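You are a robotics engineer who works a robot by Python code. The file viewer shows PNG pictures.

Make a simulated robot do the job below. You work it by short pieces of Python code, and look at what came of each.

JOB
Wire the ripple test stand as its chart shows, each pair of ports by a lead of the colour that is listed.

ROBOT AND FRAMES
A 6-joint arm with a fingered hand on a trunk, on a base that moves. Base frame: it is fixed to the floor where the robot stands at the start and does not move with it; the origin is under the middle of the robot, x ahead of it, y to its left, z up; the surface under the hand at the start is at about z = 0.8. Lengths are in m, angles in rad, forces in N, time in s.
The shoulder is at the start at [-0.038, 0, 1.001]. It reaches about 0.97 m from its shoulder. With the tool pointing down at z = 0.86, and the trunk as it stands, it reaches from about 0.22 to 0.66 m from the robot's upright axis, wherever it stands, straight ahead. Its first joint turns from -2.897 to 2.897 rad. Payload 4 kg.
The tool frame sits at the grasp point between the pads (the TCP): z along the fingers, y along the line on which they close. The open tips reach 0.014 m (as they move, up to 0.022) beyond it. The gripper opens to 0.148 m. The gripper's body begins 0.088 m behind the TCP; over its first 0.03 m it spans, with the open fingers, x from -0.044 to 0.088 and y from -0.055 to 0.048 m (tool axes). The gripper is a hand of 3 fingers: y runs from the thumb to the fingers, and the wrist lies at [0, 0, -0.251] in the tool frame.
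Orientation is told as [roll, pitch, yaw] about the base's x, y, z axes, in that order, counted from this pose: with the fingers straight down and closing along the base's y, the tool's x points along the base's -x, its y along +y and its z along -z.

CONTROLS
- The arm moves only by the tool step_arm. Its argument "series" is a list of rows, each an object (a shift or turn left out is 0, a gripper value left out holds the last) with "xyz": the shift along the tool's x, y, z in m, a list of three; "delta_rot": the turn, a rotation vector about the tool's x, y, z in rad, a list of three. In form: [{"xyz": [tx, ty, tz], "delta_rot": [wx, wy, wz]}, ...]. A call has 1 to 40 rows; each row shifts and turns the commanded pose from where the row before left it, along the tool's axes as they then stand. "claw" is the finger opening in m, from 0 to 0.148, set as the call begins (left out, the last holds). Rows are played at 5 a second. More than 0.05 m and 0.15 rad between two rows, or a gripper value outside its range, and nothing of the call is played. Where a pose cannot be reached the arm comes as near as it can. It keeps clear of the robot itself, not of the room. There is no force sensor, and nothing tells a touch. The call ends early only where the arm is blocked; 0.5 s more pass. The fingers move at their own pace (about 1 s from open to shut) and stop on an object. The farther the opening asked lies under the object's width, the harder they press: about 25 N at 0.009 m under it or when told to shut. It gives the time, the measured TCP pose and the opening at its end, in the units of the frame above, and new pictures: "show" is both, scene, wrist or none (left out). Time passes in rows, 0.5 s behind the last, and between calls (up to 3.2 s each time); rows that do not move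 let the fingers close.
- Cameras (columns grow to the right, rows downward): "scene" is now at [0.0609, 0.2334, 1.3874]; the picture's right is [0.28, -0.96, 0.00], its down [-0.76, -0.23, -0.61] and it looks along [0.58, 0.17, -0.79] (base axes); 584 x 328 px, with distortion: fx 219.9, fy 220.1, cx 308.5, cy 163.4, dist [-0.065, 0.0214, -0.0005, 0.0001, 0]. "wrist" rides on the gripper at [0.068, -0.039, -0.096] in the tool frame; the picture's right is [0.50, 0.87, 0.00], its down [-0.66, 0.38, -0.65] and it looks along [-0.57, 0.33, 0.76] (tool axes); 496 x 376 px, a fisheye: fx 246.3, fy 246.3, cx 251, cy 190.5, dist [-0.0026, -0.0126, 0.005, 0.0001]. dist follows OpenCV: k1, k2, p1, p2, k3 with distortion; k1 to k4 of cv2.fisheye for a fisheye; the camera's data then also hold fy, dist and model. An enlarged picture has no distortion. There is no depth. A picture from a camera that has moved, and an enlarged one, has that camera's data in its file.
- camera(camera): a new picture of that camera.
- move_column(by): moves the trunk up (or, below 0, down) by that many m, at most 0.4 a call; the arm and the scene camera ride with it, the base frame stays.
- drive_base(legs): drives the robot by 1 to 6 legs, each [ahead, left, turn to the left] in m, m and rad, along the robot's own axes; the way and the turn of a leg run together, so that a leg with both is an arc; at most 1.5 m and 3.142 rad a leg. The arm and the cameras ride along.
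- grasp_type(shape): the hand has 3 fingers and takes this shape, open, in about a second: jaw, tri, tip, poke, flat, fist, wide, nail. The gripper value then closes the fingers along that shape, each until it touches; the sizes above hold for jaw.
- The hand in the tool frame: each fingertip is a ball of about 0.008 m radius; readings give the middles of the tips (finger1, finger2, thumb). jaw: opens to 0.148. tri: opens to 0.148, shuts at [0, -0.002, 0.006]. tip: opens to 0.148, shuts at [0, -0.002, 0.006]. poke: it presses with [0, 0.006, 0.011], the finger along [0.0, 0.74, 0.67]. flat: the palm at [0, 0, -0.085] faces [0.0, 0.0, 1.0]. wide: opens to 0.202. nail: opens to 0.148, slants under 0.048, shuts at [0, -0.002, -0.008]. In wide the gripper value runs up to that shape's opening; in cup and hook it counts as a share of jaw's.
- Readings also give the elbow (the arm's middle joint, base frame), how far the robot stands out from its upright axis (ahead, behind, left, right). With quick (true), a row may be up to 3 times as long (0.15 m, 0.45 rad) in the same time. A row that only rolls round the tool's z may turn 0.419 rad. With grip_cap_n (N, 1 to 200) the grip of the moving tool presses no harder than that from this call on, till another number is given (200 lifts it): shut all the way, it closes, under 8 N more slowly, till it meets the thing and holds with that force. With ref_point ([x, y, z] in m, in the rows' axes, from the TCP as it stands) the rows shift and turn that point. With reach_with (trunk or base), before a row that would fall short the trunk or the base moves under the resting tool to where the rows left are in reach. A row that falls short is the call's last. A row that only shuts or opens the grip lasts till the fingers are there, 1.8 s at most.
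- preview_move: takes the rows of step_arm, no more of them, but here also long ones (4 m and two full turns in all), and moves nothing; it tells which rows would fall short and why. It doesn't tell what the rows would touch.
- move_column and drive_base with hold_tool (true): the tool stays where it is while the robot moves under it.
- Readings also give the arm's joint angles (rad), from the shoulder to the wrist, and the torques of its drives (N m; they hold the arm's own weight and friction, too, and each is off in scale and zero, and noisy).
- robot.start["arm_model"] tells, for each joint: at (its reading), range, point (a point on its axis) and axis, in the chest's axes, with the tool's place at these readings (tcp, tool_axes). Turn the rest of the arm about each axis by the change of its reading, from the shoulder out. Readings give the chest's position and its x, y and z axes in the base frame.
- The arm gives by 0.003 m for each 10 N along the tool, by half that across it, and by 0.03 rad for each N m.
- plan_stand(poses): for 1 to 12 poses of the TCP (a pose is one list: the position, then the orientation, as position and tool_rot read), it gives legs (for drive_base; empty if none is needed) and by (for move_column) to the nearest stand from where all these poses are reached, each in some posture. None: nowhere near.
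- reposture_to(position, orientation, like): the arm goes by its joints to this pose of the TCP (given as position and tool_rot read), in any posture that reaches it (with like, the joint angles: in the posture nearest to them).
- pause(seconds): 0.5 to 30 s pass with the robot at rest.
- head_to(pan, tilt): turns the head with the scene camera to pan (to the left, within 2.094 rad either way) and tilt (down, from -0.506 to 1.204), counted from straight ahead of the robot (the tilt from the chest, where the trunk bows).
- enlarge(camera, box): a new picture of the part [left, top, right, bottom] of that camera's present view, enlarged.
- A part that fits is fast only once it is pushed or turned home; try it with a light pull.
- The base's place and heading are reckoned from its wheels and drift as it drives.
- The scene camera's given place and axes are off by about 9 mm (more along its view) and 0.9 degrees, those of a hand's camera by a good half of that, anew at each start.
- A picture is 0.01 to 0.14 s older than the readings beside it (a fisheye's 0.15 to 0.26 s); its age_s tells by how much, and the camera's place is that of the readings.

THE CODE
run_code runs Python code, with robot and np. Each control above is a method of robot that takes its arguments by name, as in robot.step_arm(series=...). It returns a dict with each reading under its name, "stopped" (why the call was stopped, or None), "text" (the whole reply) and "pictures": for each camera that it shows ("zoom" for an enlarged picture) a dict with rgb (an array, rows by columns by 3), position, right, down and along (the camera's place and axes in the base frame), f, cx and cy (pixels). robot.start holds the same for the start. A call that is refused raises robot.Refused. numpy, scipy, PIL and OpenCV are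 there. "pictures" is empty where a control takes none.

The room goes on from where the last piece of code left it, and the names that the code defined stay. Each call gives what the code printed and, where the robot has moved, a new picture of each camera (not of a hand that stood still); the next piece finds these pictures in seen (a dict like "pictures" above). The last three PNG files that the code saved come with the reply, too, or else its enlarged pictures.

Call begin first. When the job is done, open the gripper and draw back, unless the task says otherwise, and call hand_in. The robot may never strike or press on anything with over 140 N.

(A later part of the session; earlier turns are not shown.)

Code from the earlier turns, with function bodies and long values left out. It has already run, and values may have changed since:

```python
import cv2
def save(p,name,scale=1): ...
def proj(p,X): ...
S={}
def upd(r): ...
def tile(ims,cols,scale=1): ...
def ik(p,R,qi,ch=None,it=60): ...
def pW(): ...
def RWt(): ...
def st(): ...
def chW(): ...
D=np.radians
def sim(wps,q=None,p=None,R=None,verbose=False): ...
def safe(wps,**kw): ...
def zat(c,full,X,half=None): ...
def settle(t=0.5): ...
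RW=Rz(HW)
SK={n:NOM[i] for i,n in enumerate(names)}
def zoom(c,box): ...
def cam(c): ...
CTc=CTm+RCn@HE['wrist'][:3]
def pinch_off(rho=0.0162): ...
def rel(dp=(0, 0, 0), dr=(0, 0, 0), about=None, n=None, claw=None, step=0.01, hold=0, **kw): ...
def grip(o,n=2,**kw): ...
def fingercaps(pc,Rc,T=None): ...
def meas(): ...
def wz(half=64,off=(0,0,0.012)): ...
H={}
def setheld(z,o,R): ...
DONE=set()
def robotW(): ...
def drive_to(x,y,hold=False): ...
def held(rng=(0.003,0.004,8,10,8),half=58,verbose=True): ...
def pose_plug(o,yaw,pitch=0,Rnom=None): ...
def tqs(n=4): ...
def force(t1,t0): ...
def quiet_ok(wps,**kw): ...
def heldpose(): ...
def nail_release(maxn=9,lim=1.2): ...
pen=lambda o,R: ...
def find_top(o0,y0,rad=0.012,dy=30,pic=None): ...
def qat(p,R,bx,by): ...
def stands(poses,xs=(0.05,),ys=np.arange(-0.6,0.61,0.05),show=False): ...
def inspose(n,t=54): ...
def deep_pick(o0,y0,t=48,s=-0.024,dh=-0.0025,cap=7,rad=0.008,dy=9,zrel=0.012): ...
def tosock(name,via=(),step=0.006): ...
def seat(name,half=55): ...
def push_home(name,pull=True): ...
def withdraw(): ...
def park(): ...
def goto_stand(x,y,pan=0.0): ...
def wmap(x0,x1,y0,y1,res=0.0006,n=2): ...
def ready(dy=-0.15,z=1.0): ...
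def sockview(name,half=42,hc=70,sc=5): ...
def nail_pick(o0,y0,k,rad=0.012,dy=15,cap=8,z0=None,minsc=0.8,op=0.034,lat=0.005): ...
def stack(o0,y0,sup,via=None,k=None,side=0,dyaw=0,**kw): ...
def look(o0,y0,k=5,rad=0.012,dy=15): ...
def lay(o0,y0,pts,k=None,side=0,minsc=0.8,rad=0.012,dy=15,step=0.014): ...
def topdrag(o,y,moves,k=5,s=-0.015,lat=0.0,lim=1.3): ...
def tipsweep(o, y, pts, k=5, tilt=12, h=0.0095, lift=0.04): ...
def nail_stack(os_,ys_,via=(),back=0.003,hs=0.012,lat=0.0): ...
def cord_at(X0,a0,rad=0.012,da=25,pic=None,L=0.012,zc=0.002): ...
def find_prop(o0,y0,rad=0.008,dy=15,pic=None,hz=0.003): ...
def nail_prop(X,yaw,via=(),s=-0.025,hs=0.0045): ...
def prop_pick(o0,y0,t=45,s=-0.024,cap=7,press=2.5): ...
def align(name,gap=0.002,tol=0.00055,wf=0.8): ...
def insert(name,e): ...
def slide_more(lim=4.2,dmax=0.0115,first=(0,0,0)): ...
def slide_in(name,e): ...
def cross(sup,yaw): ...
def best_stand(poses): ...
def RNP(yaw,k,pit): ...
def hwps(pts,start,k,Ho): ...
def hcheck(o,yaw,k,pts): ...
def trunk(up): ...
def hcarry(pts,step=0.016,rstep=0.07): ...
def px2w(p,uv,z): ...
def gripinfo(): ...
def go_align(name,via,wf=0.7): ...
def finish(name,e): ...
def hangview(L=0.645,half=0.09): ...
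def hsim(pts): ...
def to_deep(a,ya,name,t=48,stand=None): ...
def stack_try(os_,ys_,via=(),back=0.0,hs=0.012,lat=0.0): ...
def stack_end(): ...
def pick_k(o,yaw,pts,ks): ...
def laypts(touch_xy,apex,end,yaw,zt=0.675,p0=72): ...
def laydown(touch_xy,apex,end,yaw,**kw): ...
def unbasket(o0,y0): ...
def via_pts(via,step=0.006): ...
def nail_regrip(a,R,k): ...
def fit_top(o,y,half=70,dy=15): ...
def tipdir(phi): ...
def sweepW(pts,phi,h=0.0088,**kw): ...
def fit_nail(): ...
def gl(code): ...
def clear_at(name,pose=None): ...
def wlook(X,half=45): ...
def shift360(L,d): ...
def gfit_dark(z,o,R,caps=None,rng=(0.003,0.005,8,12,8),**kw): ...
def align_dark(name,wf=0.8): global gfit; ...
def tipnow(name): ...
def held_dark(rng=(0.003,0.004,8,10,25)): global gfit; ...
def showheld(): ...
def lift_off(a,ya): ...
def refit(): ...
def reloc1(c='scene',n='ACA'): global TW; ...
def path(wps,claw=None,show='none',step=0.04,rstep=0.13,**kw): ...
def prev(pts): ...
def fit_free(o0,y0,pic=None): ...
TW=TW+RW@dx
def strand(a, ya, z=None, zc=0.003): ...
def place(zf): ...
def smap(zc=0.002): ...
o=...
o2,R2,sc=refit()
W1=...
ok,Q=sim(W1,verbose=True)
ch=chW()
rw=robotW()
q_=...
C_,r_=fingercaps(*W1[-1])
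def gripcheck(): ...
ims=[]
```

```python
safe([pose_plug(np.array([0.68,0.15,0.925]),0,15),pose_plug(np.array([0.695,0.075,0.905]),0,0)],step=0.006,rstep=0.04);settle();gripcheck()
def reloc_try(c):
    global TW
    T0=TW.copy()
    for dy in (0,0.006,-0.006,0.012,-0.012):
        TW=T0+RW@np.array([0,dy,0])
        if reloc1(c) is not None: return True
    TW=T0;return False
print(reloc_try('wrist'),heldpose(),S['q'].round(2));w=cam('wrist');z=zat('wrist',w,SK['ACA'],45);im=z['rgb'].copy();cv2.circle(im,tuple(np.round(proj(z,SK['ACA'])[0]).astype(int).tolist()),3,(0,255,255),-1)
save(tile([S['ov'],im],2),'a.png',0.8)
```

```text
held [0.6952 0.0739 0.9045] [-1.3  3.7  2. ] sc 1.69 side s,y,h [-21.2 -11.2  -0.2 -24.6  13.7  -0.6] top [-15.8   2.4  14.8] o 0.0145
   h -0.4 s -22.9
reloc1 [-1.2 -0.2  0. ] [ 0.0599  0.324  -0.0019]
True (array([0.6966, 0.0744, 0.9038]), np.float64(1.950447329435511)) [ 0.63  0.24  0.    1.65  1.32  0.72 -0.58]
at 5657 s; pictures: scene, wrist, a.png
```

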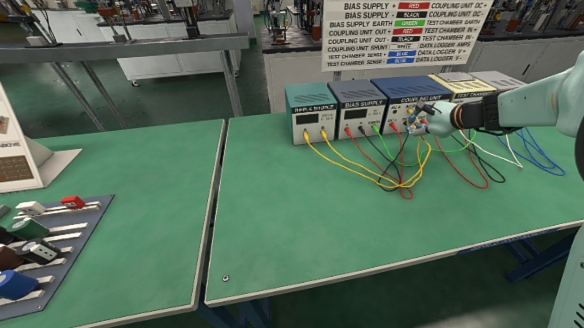

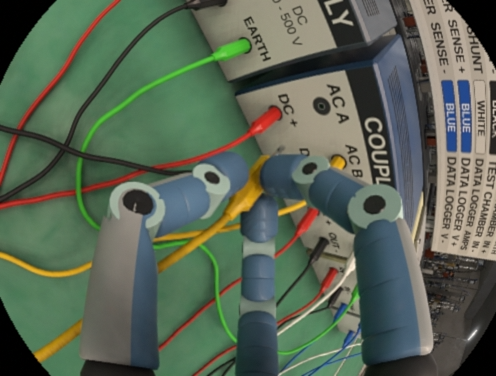

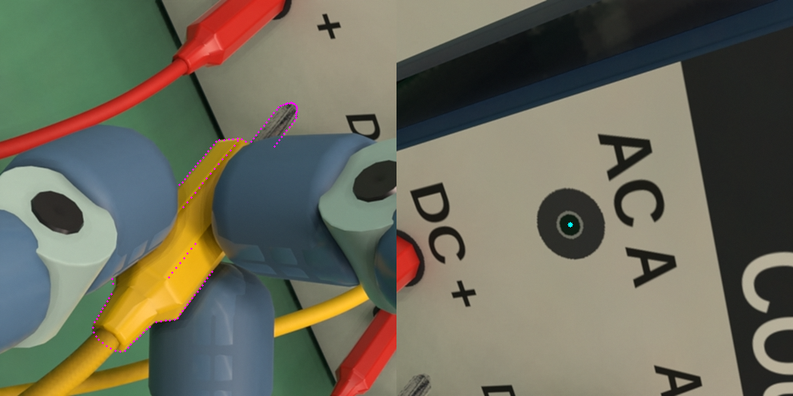

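```python
clear_at('ACA')
e=go_align('ACA',via=[(0.722,0.071,0.899,0)],wf=0.7)
```

```text
[0.769 0.073 0.912] [0.75  0.067 0.963] table 0.100 panel 0.005 plug 0.042 ACB
[0.763 0.058 0.896] [0.722 0.026 0.912] table 0.085 panel 0.011 plug 0.004 ACB
[0.759 0.084 0.895] [0.709 0.104 0.907] table 0.084 panel 0.015 plug 0.033 DCP
cam [0.6986 0.1332 0.983 ] tilt 56.99006440963931
grip h -0.4 s -22.9
held [0.7213 0.073  0.8999] [-3.1  0.1  0.6] sc 1.65 side s,y,h [-21.7 -10.7   0.2 -24.9  14.2   0.5] top [-16.1   2.4  15.6] o 0.0145
held [0.7384 0.0701 0.8978] [-2.1  0.2  0.3] sc 1.61 side s,y,h [-21.7 -10.7   0.3 -24.8  14.2   0.4] top [-16.1   2.5  15.6] o 0.0145
e[-12.1  -0.4   2.2] p[-7.  -7.1] r151 df3.4 py[-1. -0.] | e[-1.2  2.   1.9] p[1.2 0.9] r151 df6.4 py[-4.  3.] | e[-0.2  1.   2.4] p[0.8 2.2] r151 df7.5 py[-6.  4.] 9
at 5672 s; pictures: scene, wrist, a.png
```

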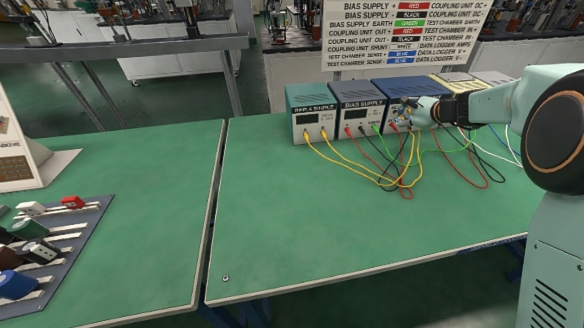

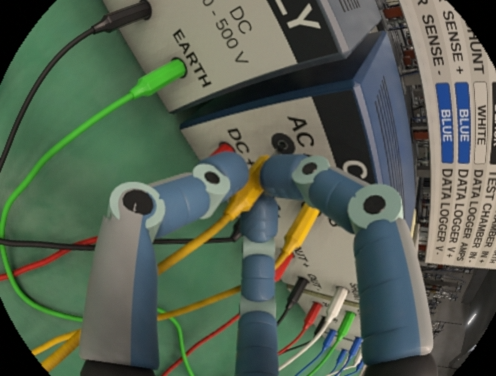

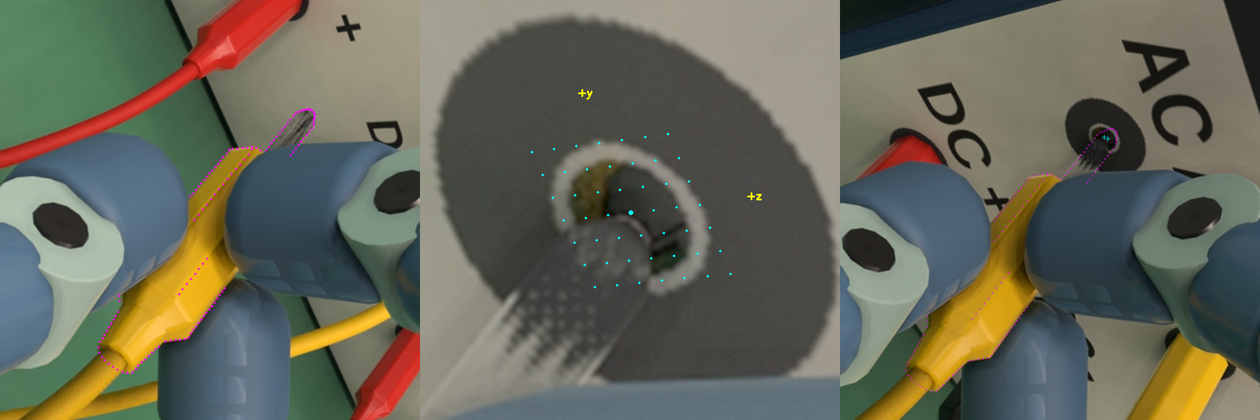

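```python
import inspect
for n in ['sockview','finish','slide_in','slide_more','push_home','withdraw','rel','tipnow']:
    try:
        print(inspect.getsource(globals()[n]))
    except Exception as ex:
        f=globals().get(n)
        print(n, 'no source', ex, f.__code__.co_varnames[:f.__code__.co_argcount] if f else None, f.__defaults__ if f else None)
sockview('ACA')
```

```text
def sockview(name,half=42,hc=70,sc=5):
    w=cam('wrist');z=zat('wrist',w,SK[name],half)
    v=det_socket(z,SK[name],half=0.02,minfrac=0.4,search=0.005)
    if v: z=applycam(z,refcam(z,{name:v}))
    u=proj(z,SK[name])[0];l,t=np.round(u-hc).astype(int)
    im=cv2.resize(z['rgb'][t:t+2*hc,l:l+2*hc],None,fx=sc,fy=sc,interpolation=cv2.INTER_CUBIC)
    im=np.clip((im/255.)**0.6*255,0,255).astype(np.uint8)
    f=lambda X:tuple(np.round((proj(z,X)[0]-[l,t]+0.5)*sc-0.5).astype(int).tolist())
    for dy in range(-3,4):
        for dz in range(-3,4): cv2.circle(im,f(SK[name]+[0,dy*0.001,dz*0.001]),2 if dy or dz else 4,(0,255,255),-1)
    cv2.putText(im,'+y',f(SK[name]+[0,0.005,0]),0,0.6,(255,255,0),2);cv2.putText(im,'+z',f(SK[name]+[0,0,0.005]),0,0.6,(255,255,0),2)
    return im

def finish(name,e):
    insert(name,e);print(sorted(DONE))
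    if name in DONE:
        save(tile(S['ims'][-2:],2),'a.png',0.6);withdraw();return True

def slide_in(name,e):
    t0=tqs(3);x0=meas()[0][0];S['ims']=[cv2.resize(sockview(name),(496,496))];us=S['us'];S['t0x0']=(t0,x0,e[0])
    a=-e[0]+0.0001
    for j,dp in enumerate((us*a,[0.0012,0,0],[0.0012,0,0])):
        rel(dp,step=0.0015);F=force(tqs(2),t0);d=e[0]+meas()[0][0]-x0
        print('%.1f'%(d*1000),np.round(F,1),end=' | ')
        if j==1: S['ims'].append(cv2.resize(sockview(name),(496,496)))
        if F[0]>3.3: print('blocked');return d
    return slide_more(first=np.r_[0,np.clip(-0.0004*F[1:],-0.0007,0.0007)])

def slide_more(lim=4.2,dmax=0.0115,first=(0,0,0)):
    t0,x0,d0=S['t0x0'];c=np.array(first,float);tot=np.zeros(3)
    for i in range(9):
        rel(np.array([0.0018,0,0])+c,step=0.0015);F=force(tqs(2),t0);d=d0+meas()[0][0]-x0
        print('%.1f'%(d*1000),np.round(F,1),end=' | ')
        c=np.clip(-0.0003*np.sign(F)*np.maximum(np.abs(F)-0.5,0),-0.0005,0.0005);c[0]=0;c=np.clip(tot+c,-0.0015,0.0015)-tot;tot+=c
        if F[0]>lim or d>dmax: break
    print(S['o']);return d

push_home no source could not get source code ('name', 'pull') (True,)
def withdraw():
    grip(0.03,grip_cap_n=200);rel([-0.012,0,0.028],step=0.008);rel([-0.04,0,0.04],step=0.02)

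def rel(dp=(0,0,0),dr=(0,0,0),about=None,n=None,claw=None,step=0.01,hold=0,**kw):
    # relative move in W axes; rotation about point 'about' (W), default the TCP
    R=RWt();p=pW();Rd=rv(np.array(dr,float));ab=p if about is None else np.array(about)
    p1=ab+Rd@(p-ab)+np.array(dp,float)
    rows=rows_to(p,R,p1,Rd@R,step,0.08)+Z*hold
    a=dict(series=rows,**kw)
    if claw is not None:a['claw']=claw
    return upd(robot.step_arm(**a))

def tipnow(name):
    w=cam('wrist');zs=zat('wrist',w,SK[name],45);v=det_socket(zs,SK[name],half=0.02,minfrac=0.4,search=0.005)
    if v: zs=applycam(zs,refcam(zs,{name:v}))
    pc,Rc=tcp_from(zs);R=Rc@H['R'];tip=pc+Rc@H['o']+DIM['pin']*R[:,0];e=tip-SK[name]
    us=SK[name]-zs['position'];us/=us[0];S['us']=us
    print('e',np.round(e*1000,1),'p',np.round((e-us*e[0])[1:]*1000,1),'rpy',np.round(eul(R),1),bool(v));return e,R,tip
at 5672 s; pictures: 10591_zoom.png
```

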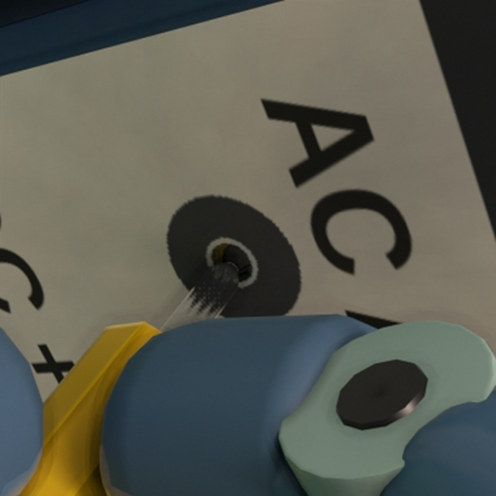

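```python
im=sockview('ACA');save(im,'a.png',1.0)
print(np.round(S['us'],3), np.round(pW(),4))
```

```text
[ 1.    -0.609 -0.828] [0.7408 0.0727 0.9018]
at 5672 s; pictures: a.png
```

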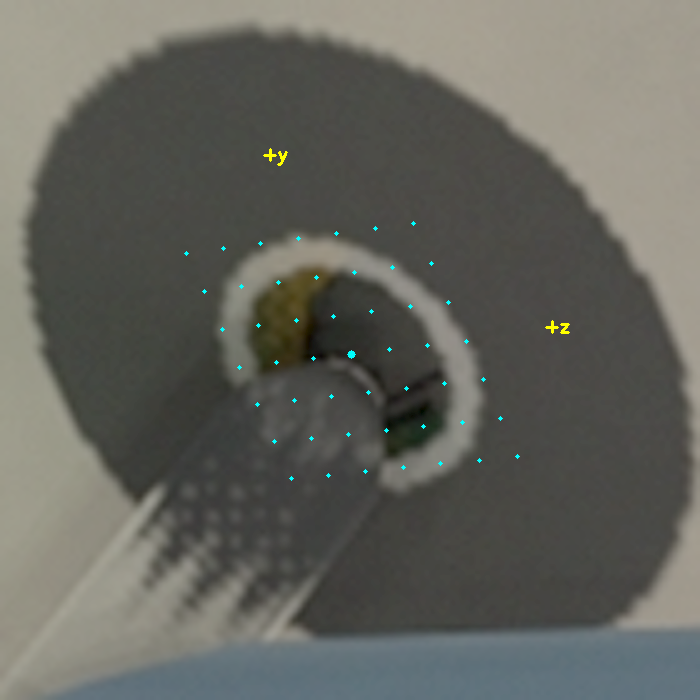

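```python
m0=meas()[0].copy()
rel([0,0.0009,0.0006],step=0.0015,hold=1)
print(np.round((meas()[0]-m0)*1000,2))
im=sockview('ACA');save(im,'a.png',1.0)
```

```text
[0.68 1.18 0.21]
at 5673 s; pictures: scene, wrist, a.png
```

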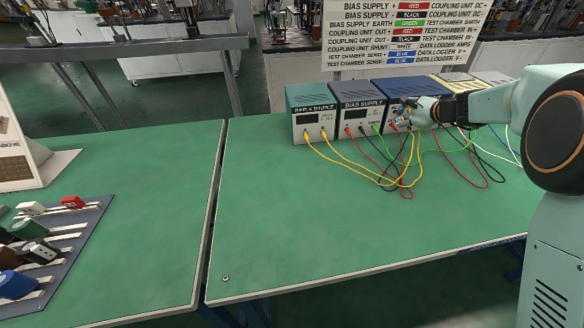

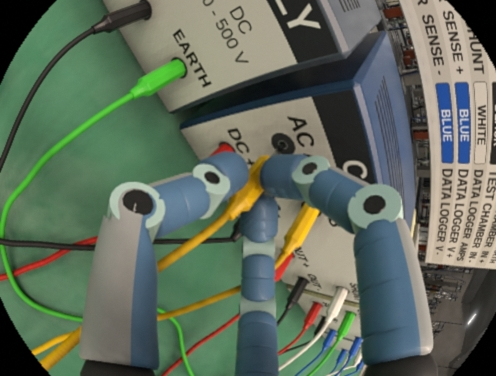

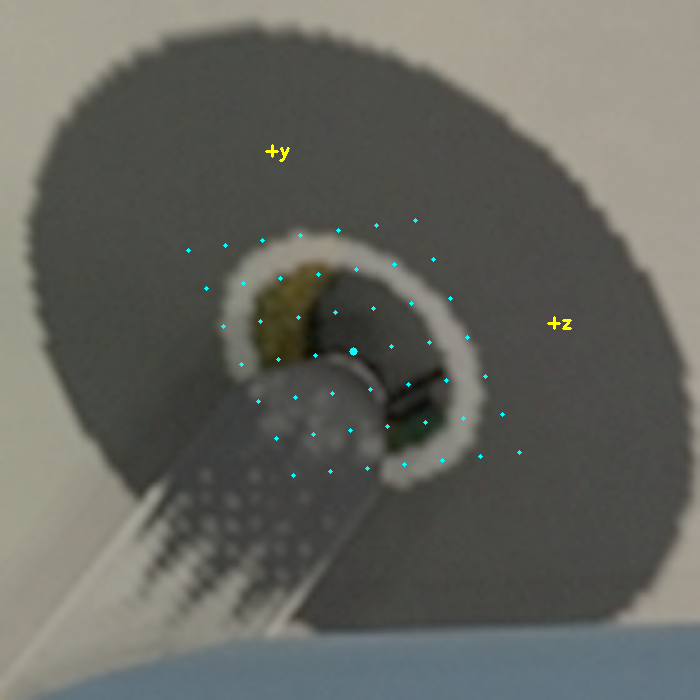

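```python
ims=[sockview('ACA')]
m0=meas()[0].copy()
rel([0,0.0007,0.0007],step=0.0015,hold=2)
print(np.round((meas()[0]-m0)*1000,2))
ims.append(sockview('ACA'));save(np.hstack(ims),'a.png',0.9)
```

```text
[0.32 1.29 1.46]
at 5673 s; pictures: scene, wrist, a.png
```

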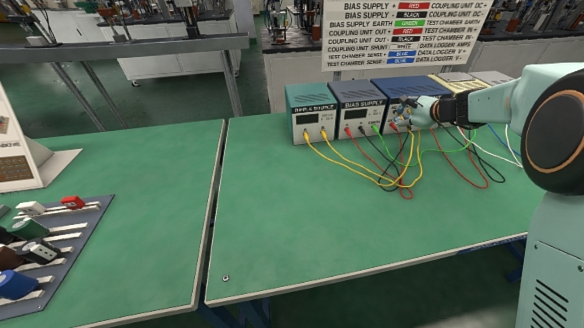

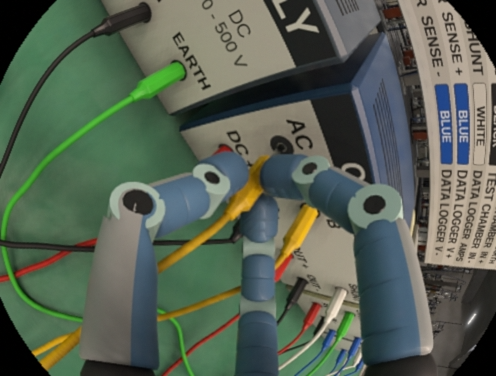

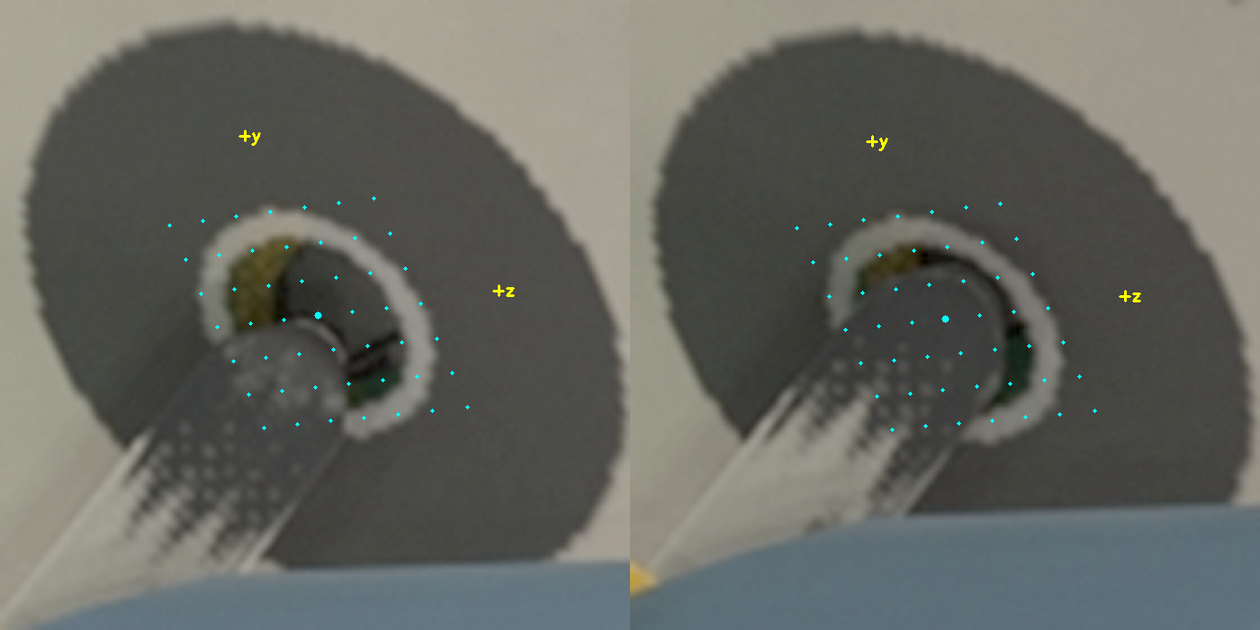

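```python
t0=tqs(3);m0=meas()[0].copy()
rel(S['us']*0.0013+np.array([0,-0.0004,-0.0005]),step=0.0015,hold=2)
print(np.round((meas()[0]-m0)*1000,2),np.round(force(tqs(2),t0),1))
ims=[ims[-1],sockview('ACA')];save(np.hstack(ims),'a.png',0.9)
```

```text
[ 1.1  -1.96 -2.01] [-0.   0.2  0.2]
at 5677 s; pictures: scene, wrist, a.png
```

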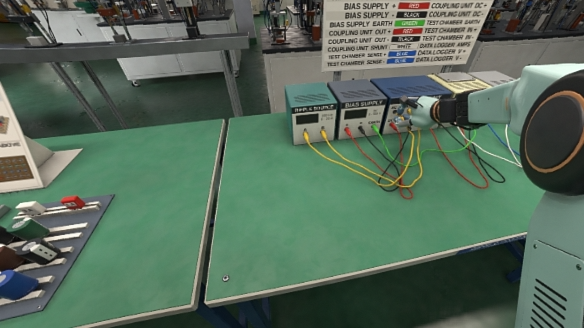

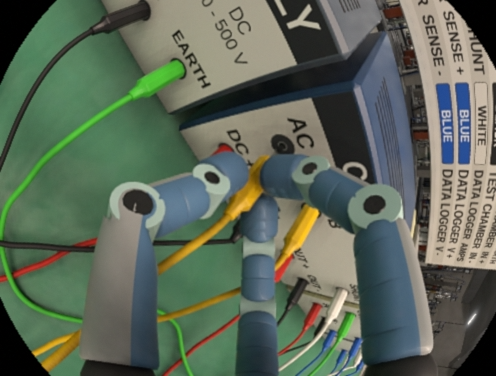

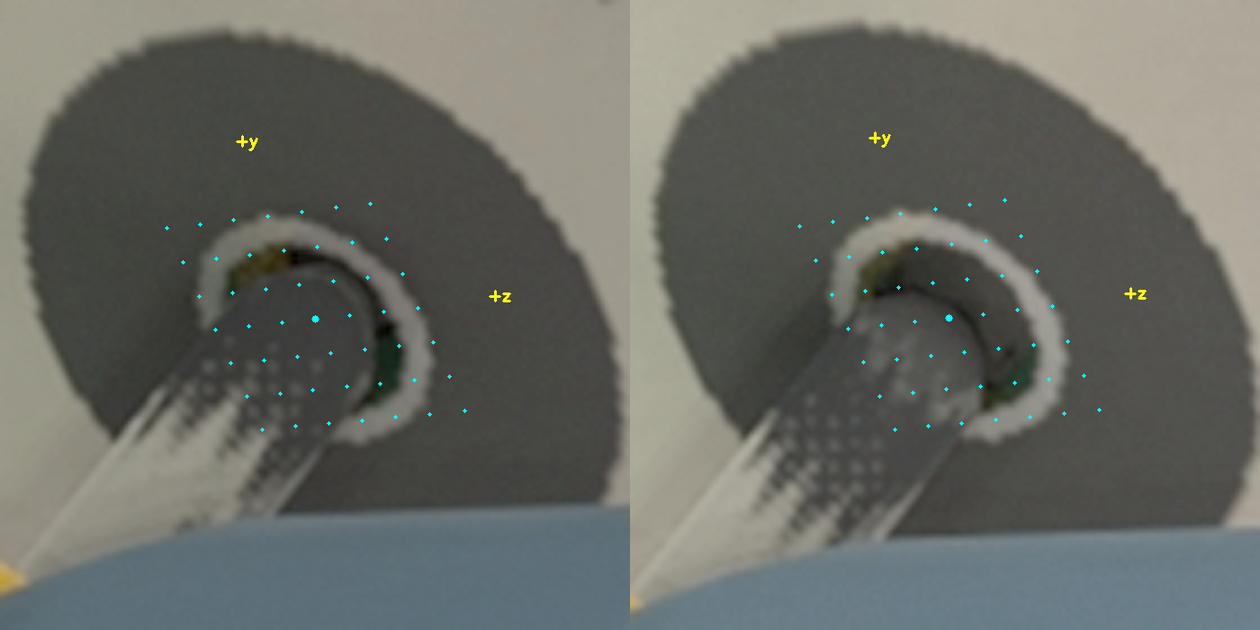

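```python
e=np.array([-0.001,0,0])
d=slide_in('ACA',e);print(d)
save(tile(S['ims']+[cv2.resize(sockview('ACA'),(496,496)),wz(60,(0,0,0.015))['rgb']],4),'a.png',0.8)
```

```text
-1.3 [-0.9  0.3  0.5] | 0.1 [ 0.4 -0.3  0.2] | 1.5 [-0.4  0.   0.1] | 2.7 [ 1.  -0.3  0.3] | 4.3 [1.1 0.9 0.1] | 6.2 [ 1.8  0.3 -0.1] | 8.0 [2.2 0.2 0. ] | 10.5 [ 2.1  0.3 -0.6] | 10.7 [ 4.5  0.3 -1. ] | 0.0122
0.010671035733221035
at 5693 s; pictures: scene, wrist, a.png
```

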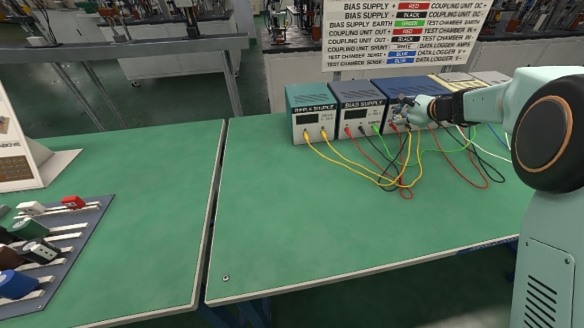

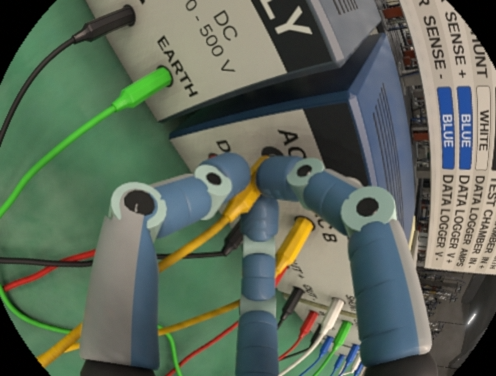

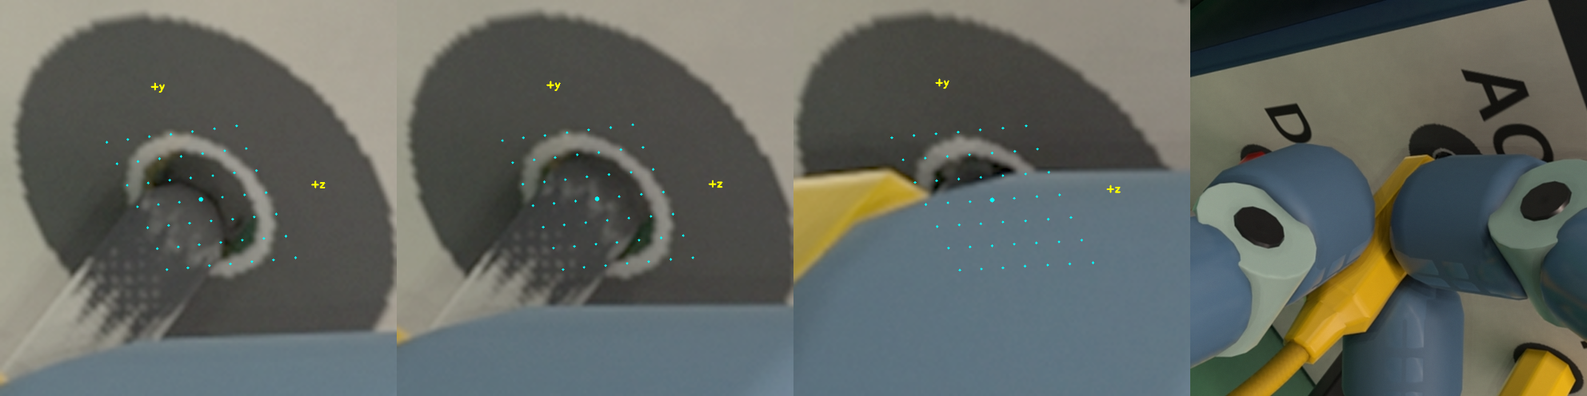

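```python
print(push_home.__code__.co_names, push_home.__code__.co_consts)
import dis
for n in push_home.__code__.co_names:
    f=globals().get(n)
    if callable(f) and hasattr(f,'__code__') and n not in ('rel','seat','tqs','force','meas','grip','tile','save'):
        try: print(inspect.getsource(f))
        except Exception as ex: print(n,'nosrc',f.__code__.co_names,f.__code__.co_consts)
print(np.round(pW(),4), np.round(RWt(),3))
```

```text
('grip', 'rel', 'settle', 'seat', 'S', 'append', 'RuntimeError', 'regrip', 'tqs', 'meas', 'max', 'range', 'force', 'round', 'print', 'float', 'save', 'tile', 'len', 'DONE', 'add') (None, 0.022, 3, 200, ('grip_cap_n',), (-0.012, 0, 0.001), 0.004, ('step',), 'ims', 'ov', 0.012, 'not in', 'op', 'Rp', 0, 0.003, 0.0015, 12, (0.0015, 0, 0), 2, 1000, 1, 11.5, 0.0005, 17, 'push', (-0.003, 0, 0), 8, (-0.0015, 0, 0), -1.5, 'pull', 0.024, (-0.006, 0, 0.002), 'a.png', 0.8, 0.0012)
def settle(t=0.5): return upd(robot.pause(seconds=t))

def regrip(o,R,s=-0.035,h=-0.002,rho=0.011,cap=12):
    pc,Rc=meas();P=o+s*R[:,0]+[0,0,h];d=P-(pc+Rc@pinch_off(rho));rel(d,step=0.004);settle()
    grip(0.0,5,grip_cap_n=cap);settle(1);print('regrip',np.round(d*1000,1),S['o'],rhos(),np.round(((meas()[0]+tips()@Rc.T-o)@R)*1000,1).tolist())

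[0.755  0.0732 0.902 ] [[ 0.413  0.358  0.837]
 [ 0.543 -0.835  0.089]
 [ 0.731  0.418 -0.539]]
at 5693 s; pictures: none, as the robot has not moved
```

```python
grip(0.022,3,grip_cap_n=200)
pc,Rc=meas();P=pc+Rc@pinch_off(0.011)
rel([0,0,0],[0,0,D(-8)],about=P,step=0.004);settle()
print(np.round(pW(),4))
z=wz(90,(0,0,0.0));save(z['rgb'],'a.png',1.0)
```

```text
[0.758  0.0753 0.9   ]
at 5696 s; pictures: scene, wrist, a.png
```

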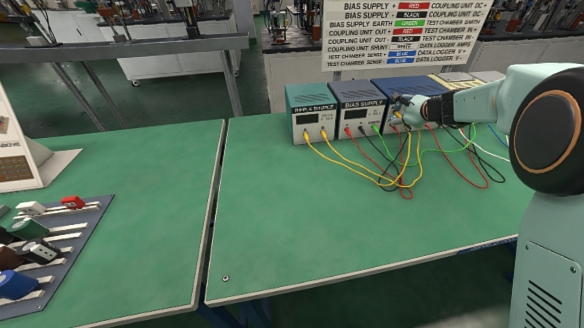

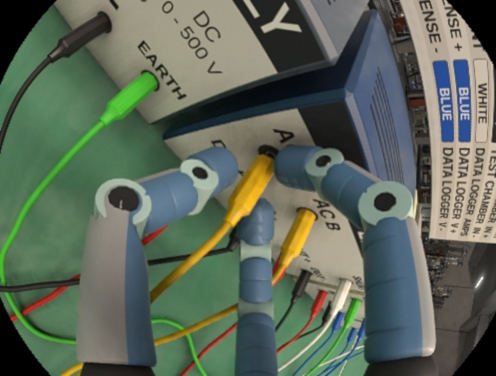

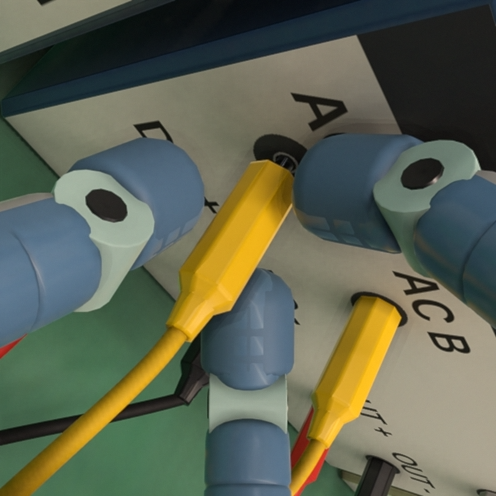

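```python
r=push_home('ACA');print(r,sorted(DONE),len(DONE))
```

```text
ACA gap mm 5.3 lat [-0.3 -0.4] rpy [-6.9 -3.8  0.9] sc 1.63 disc True
regrip [-3.8 -4.5 -3.4] 0.0089 [0.013  0.0077 0.014 ] [[-25.3, -3.7, 13.7], [-35.7, -8.3, 0.3], [-36.4, 11.3, -0.3]]
push [(2.4, 7.2), (3.1, 8.8), (5.7, 7.5), (7.5, 7.9), (6.9, 11.4), (6.9, 14.3)]
pull [(6.9, 4.7), (6.5, 3.6), (6.1, -1.0), (5.8, -3.9)]
ACA gap mm -0.0 lat [-0. -0.] rpy [ 1.7 -0.7 -1. ] sc 1.86 disc True
-4.904360881519132e-05 ['A', 'ACA', 'ACB', 'AMP', 'B', 'BE', 'BM', 'BP', 'DCM', 'DCP', 'IM', 'IP', 'OM', 'OP', 'SH', 'SM', 'SP', 'TE', 'VM', 'VP'] 20
at 5723 s; pictures: scene, wrist, a.png
```

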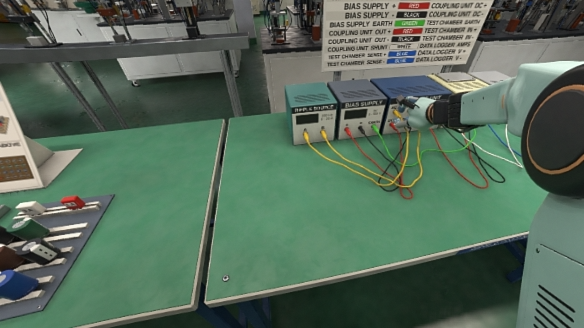

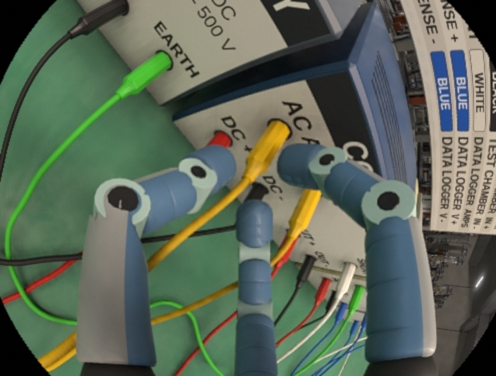

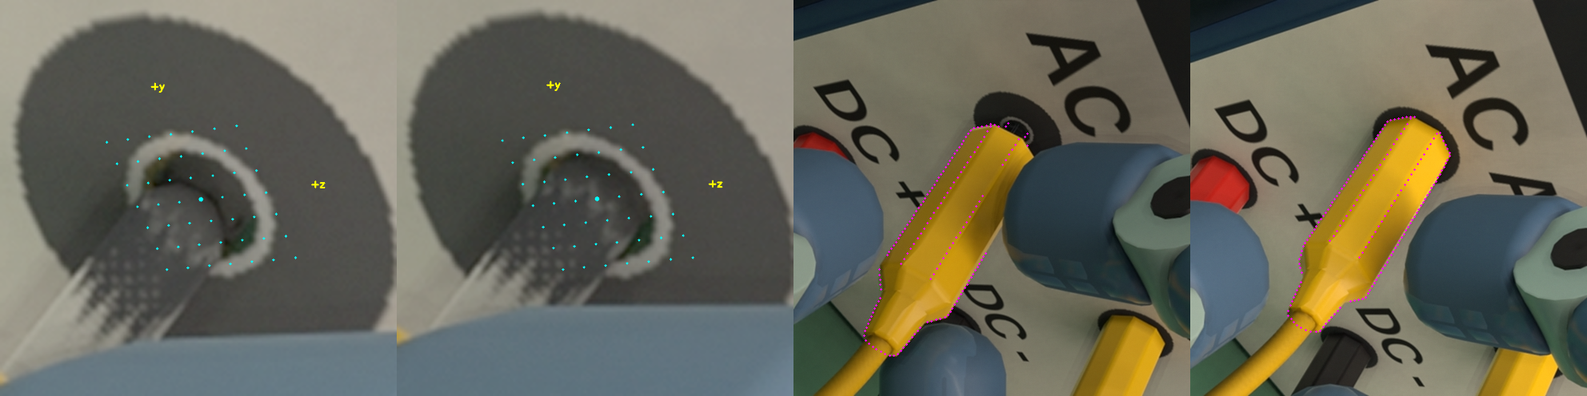

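```python
withdraw()
print(np.round(pW(),4))
```

```text
[0.6871 0.069  0.9686]
at 5726 s; pictures: scene, wrist
```

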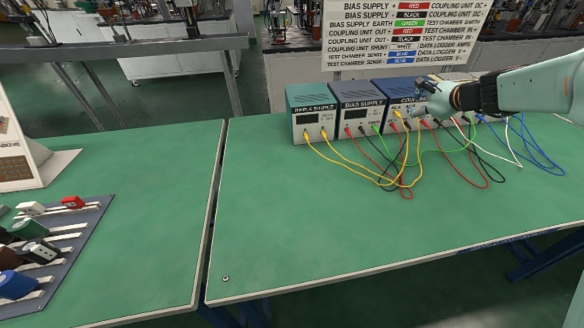

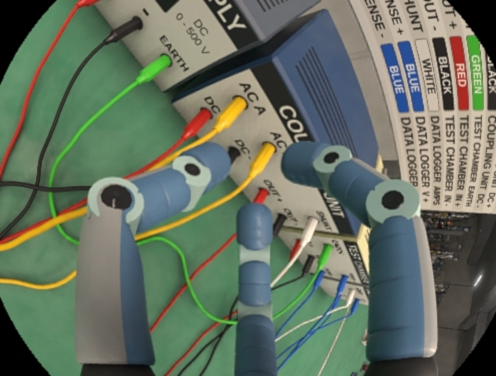

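```python
ready()
s=cam('scene')
z1=zoom('scene',[315,0,495,101]);z2=zoom('scene',[285,75,445,165]);z3=zoom('scene',[285,110,465,211])
save(z1['rgb'],'a.png',1.5);save(z2['rgb'],'b.png',1.5);save(z3['rgb'],'c.png',1.5)
```

```text
at 5729 s; pictures: scene, wrist, a.png, b.png, c.png
```

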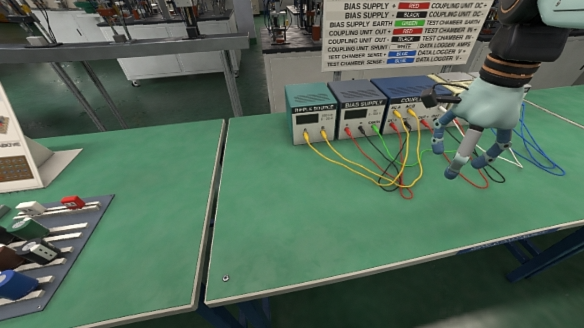

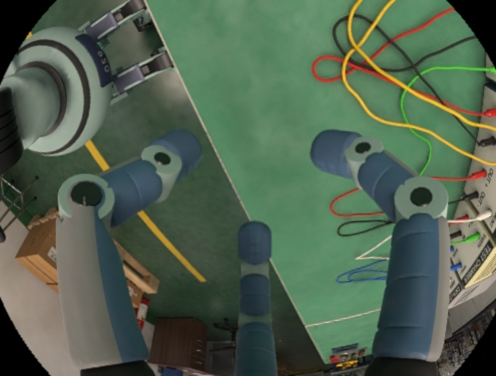

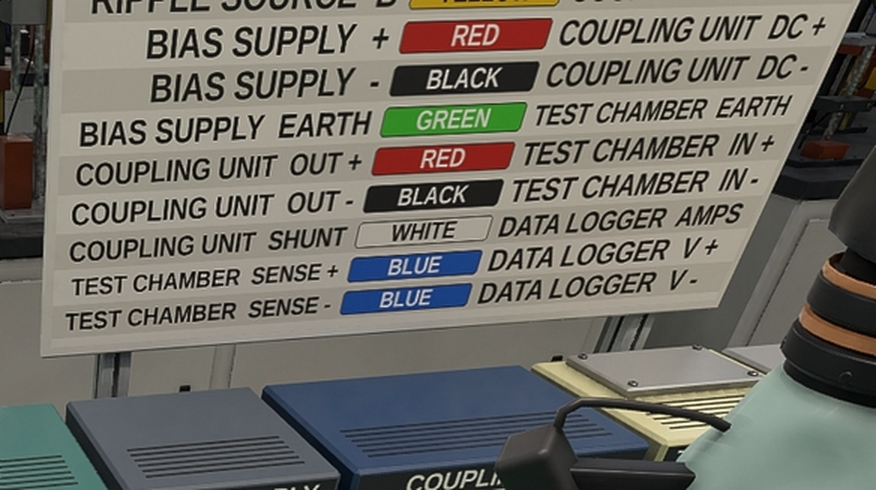

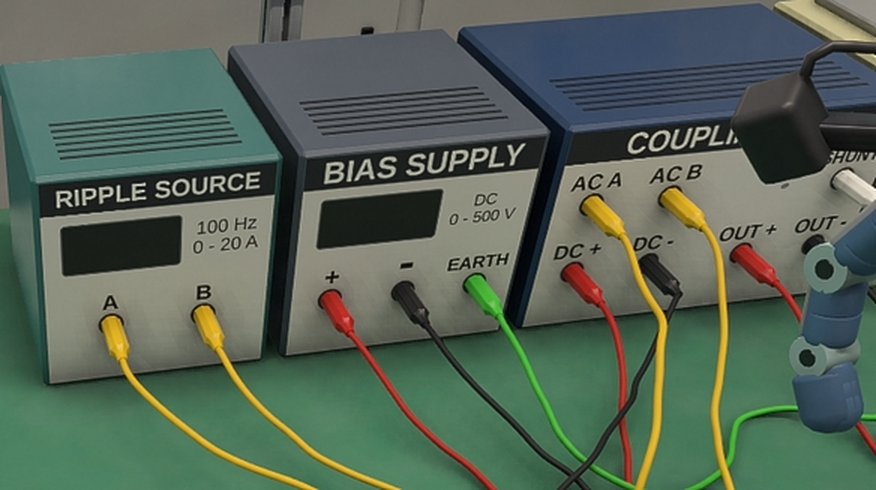

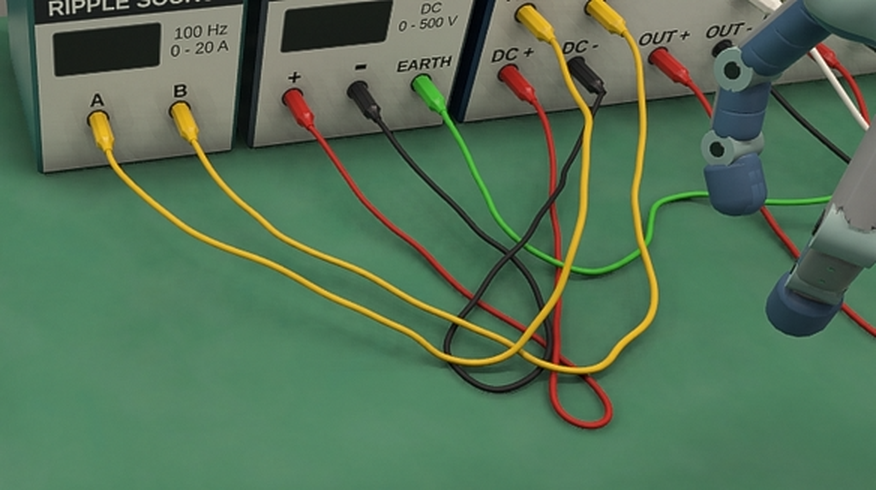

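```python
park()
print(robotW())
r=drive_to(0.03,-0.25)
print(r['stopped'])
import inspect
print([k for k in r.keys()])
print({k:r[k] for k in r if 'head' in k.lower()})
```

```text
[ 0.0599  0.324  -0.0019]
robot [ 0.0303 -0.2602 -0.0119] [0.347, 0.312, 0.35, 0.416]
None
['stopped', 'text', 'clock', 'position', 'tool_rot', 'opening', 'shape', 'fingertips', 'joint angles', 'joint torques', 'elbow', 'trunk travel left (down, up)', 'robot x, y, heading', 'stands out', 'chest position', 'chest axes', 'head pan, tilt', 'pictures']
{'robot x, y, heading': [0.0742, -0.2243, 0.182], 'head pan, tilt': [-0.201, 0.721]}
at 5738 s; pictures: scene, wrist
```

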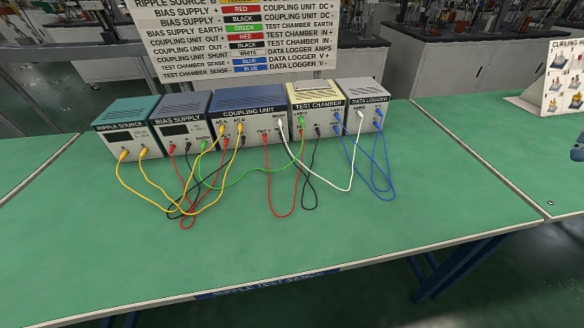

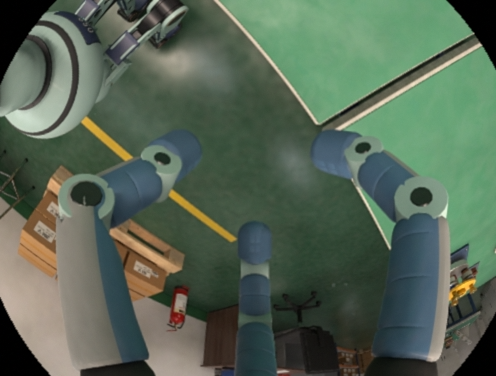

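```python
z1=zoom('scene',[205,95,305,151]);z2=zoom('scene',[290,88,395,147]);z3=zoom('scene',[230,105,420,212])
save(z1['rgb'],'a.png',1.8);save(z2['rgb'],'b.png',1.8);save(z3['rgb'],'c.png',1.8)
```

```text
at 5738 s; pictures: a.png, b.png, c.png
```

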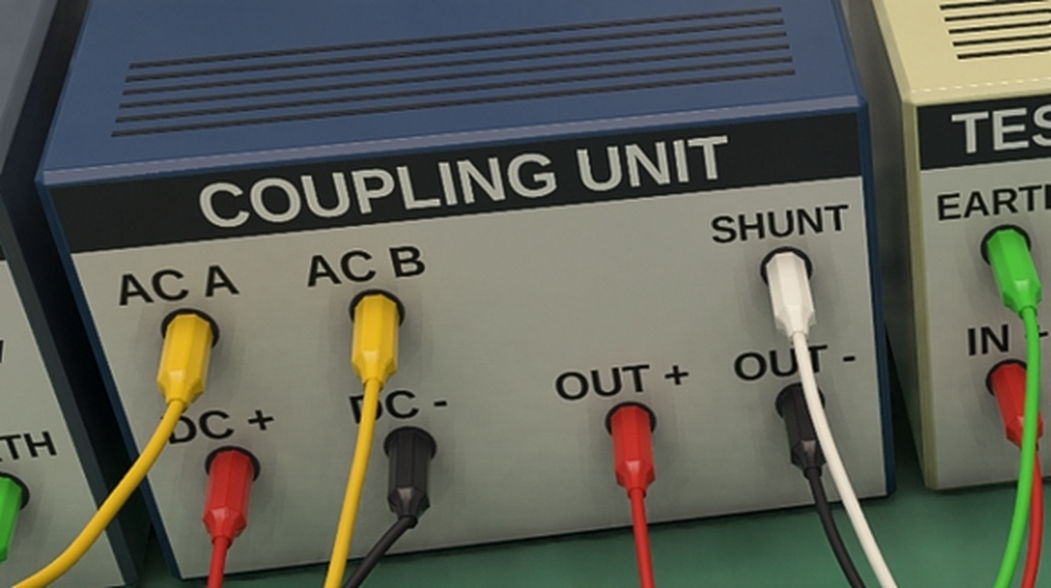

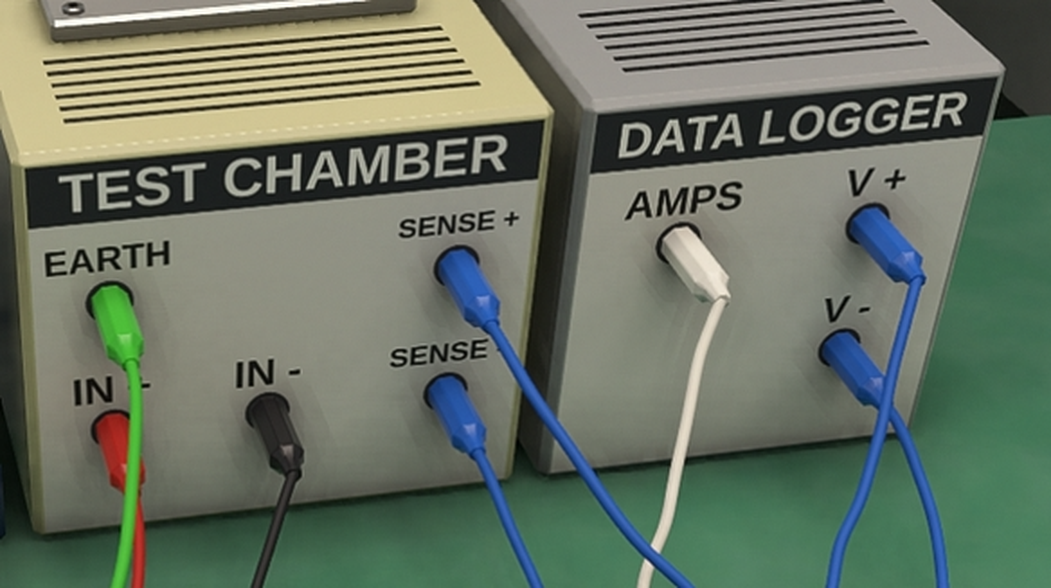

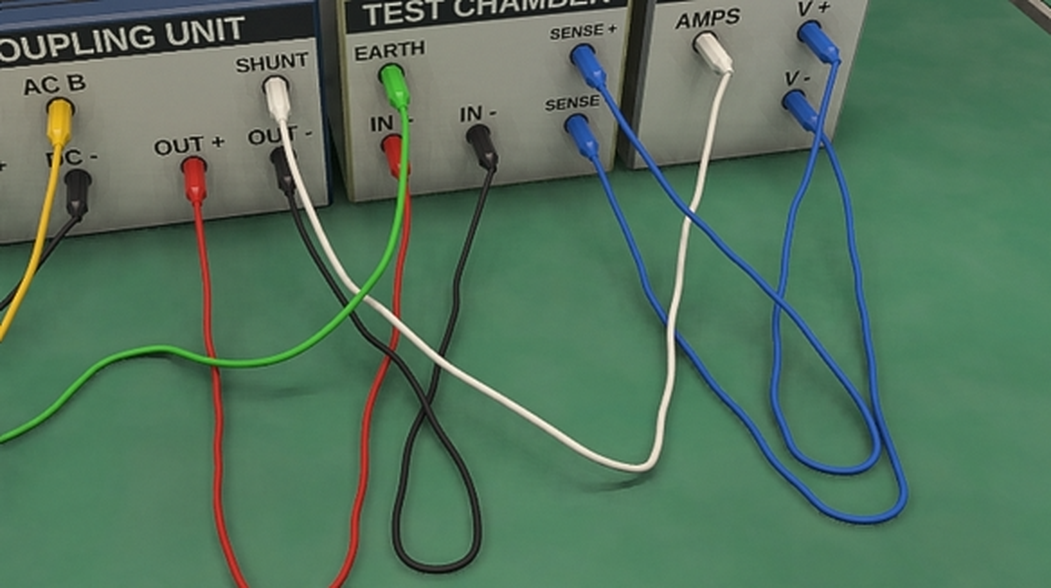

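```python
z2=zoom('scene',[90,112,215,182]);save(z2['rgb'],'b.png',1.8)
upd(robot.head_to(pan=-0.15,tilt=0.35))
s=cam('scene')
save(zoom('scene',[125,25,375,166])['rgb'],'a.png',1.8)
grip(0.10,5,grip_cap_n=200);settle(3)
upd(robot.head_to(pan=-0.2,tilt=0.72));print(S['o'],np.round(pW(),3))
```

```text
0.0981 [ 0.297 -0.621  1.021]
at 5745 s; pictures: scene, wrist, b.png, a.png
```

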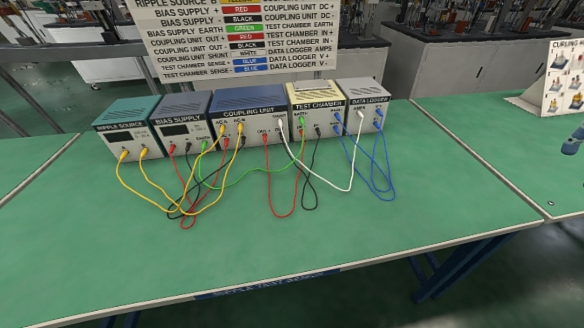

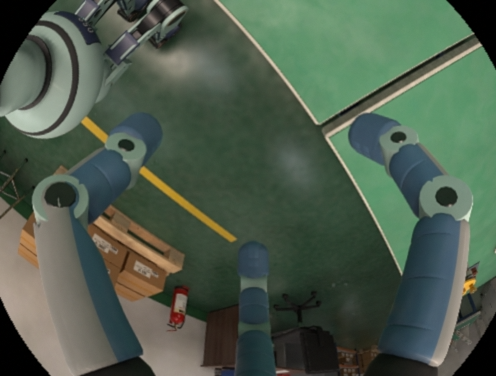

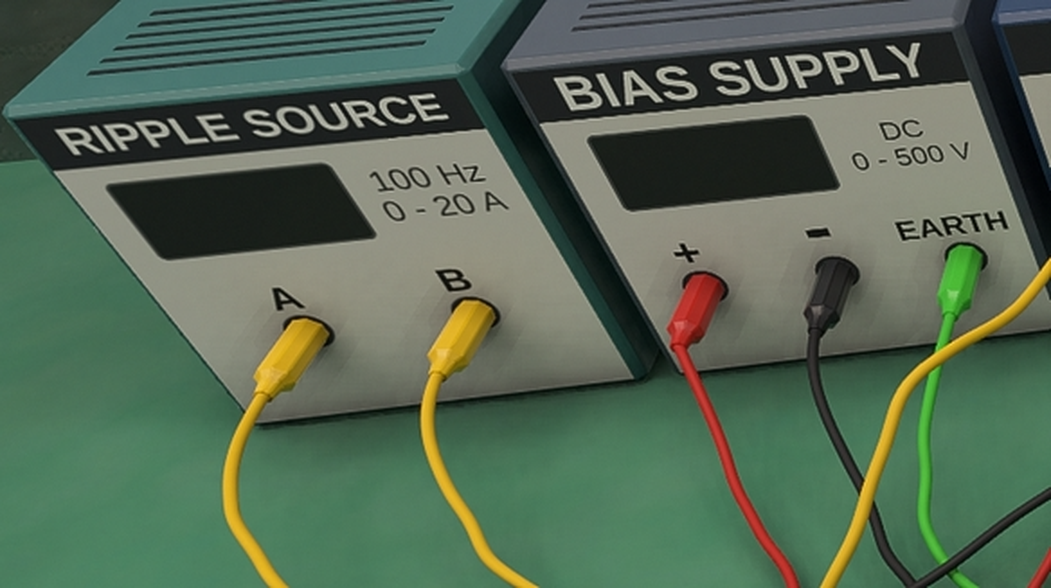

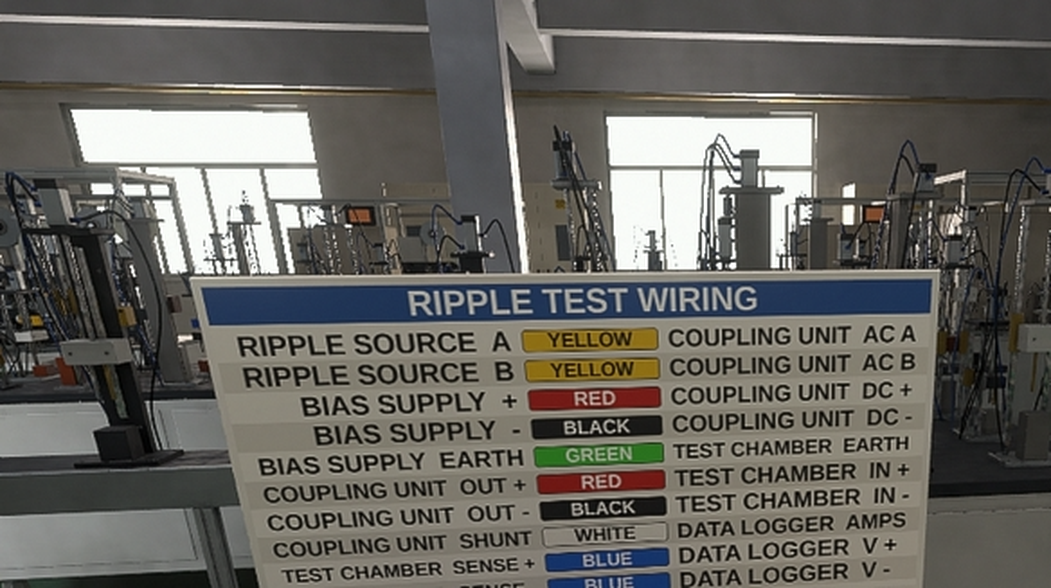

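Request:
hand_in()

```text
Handed in.
```

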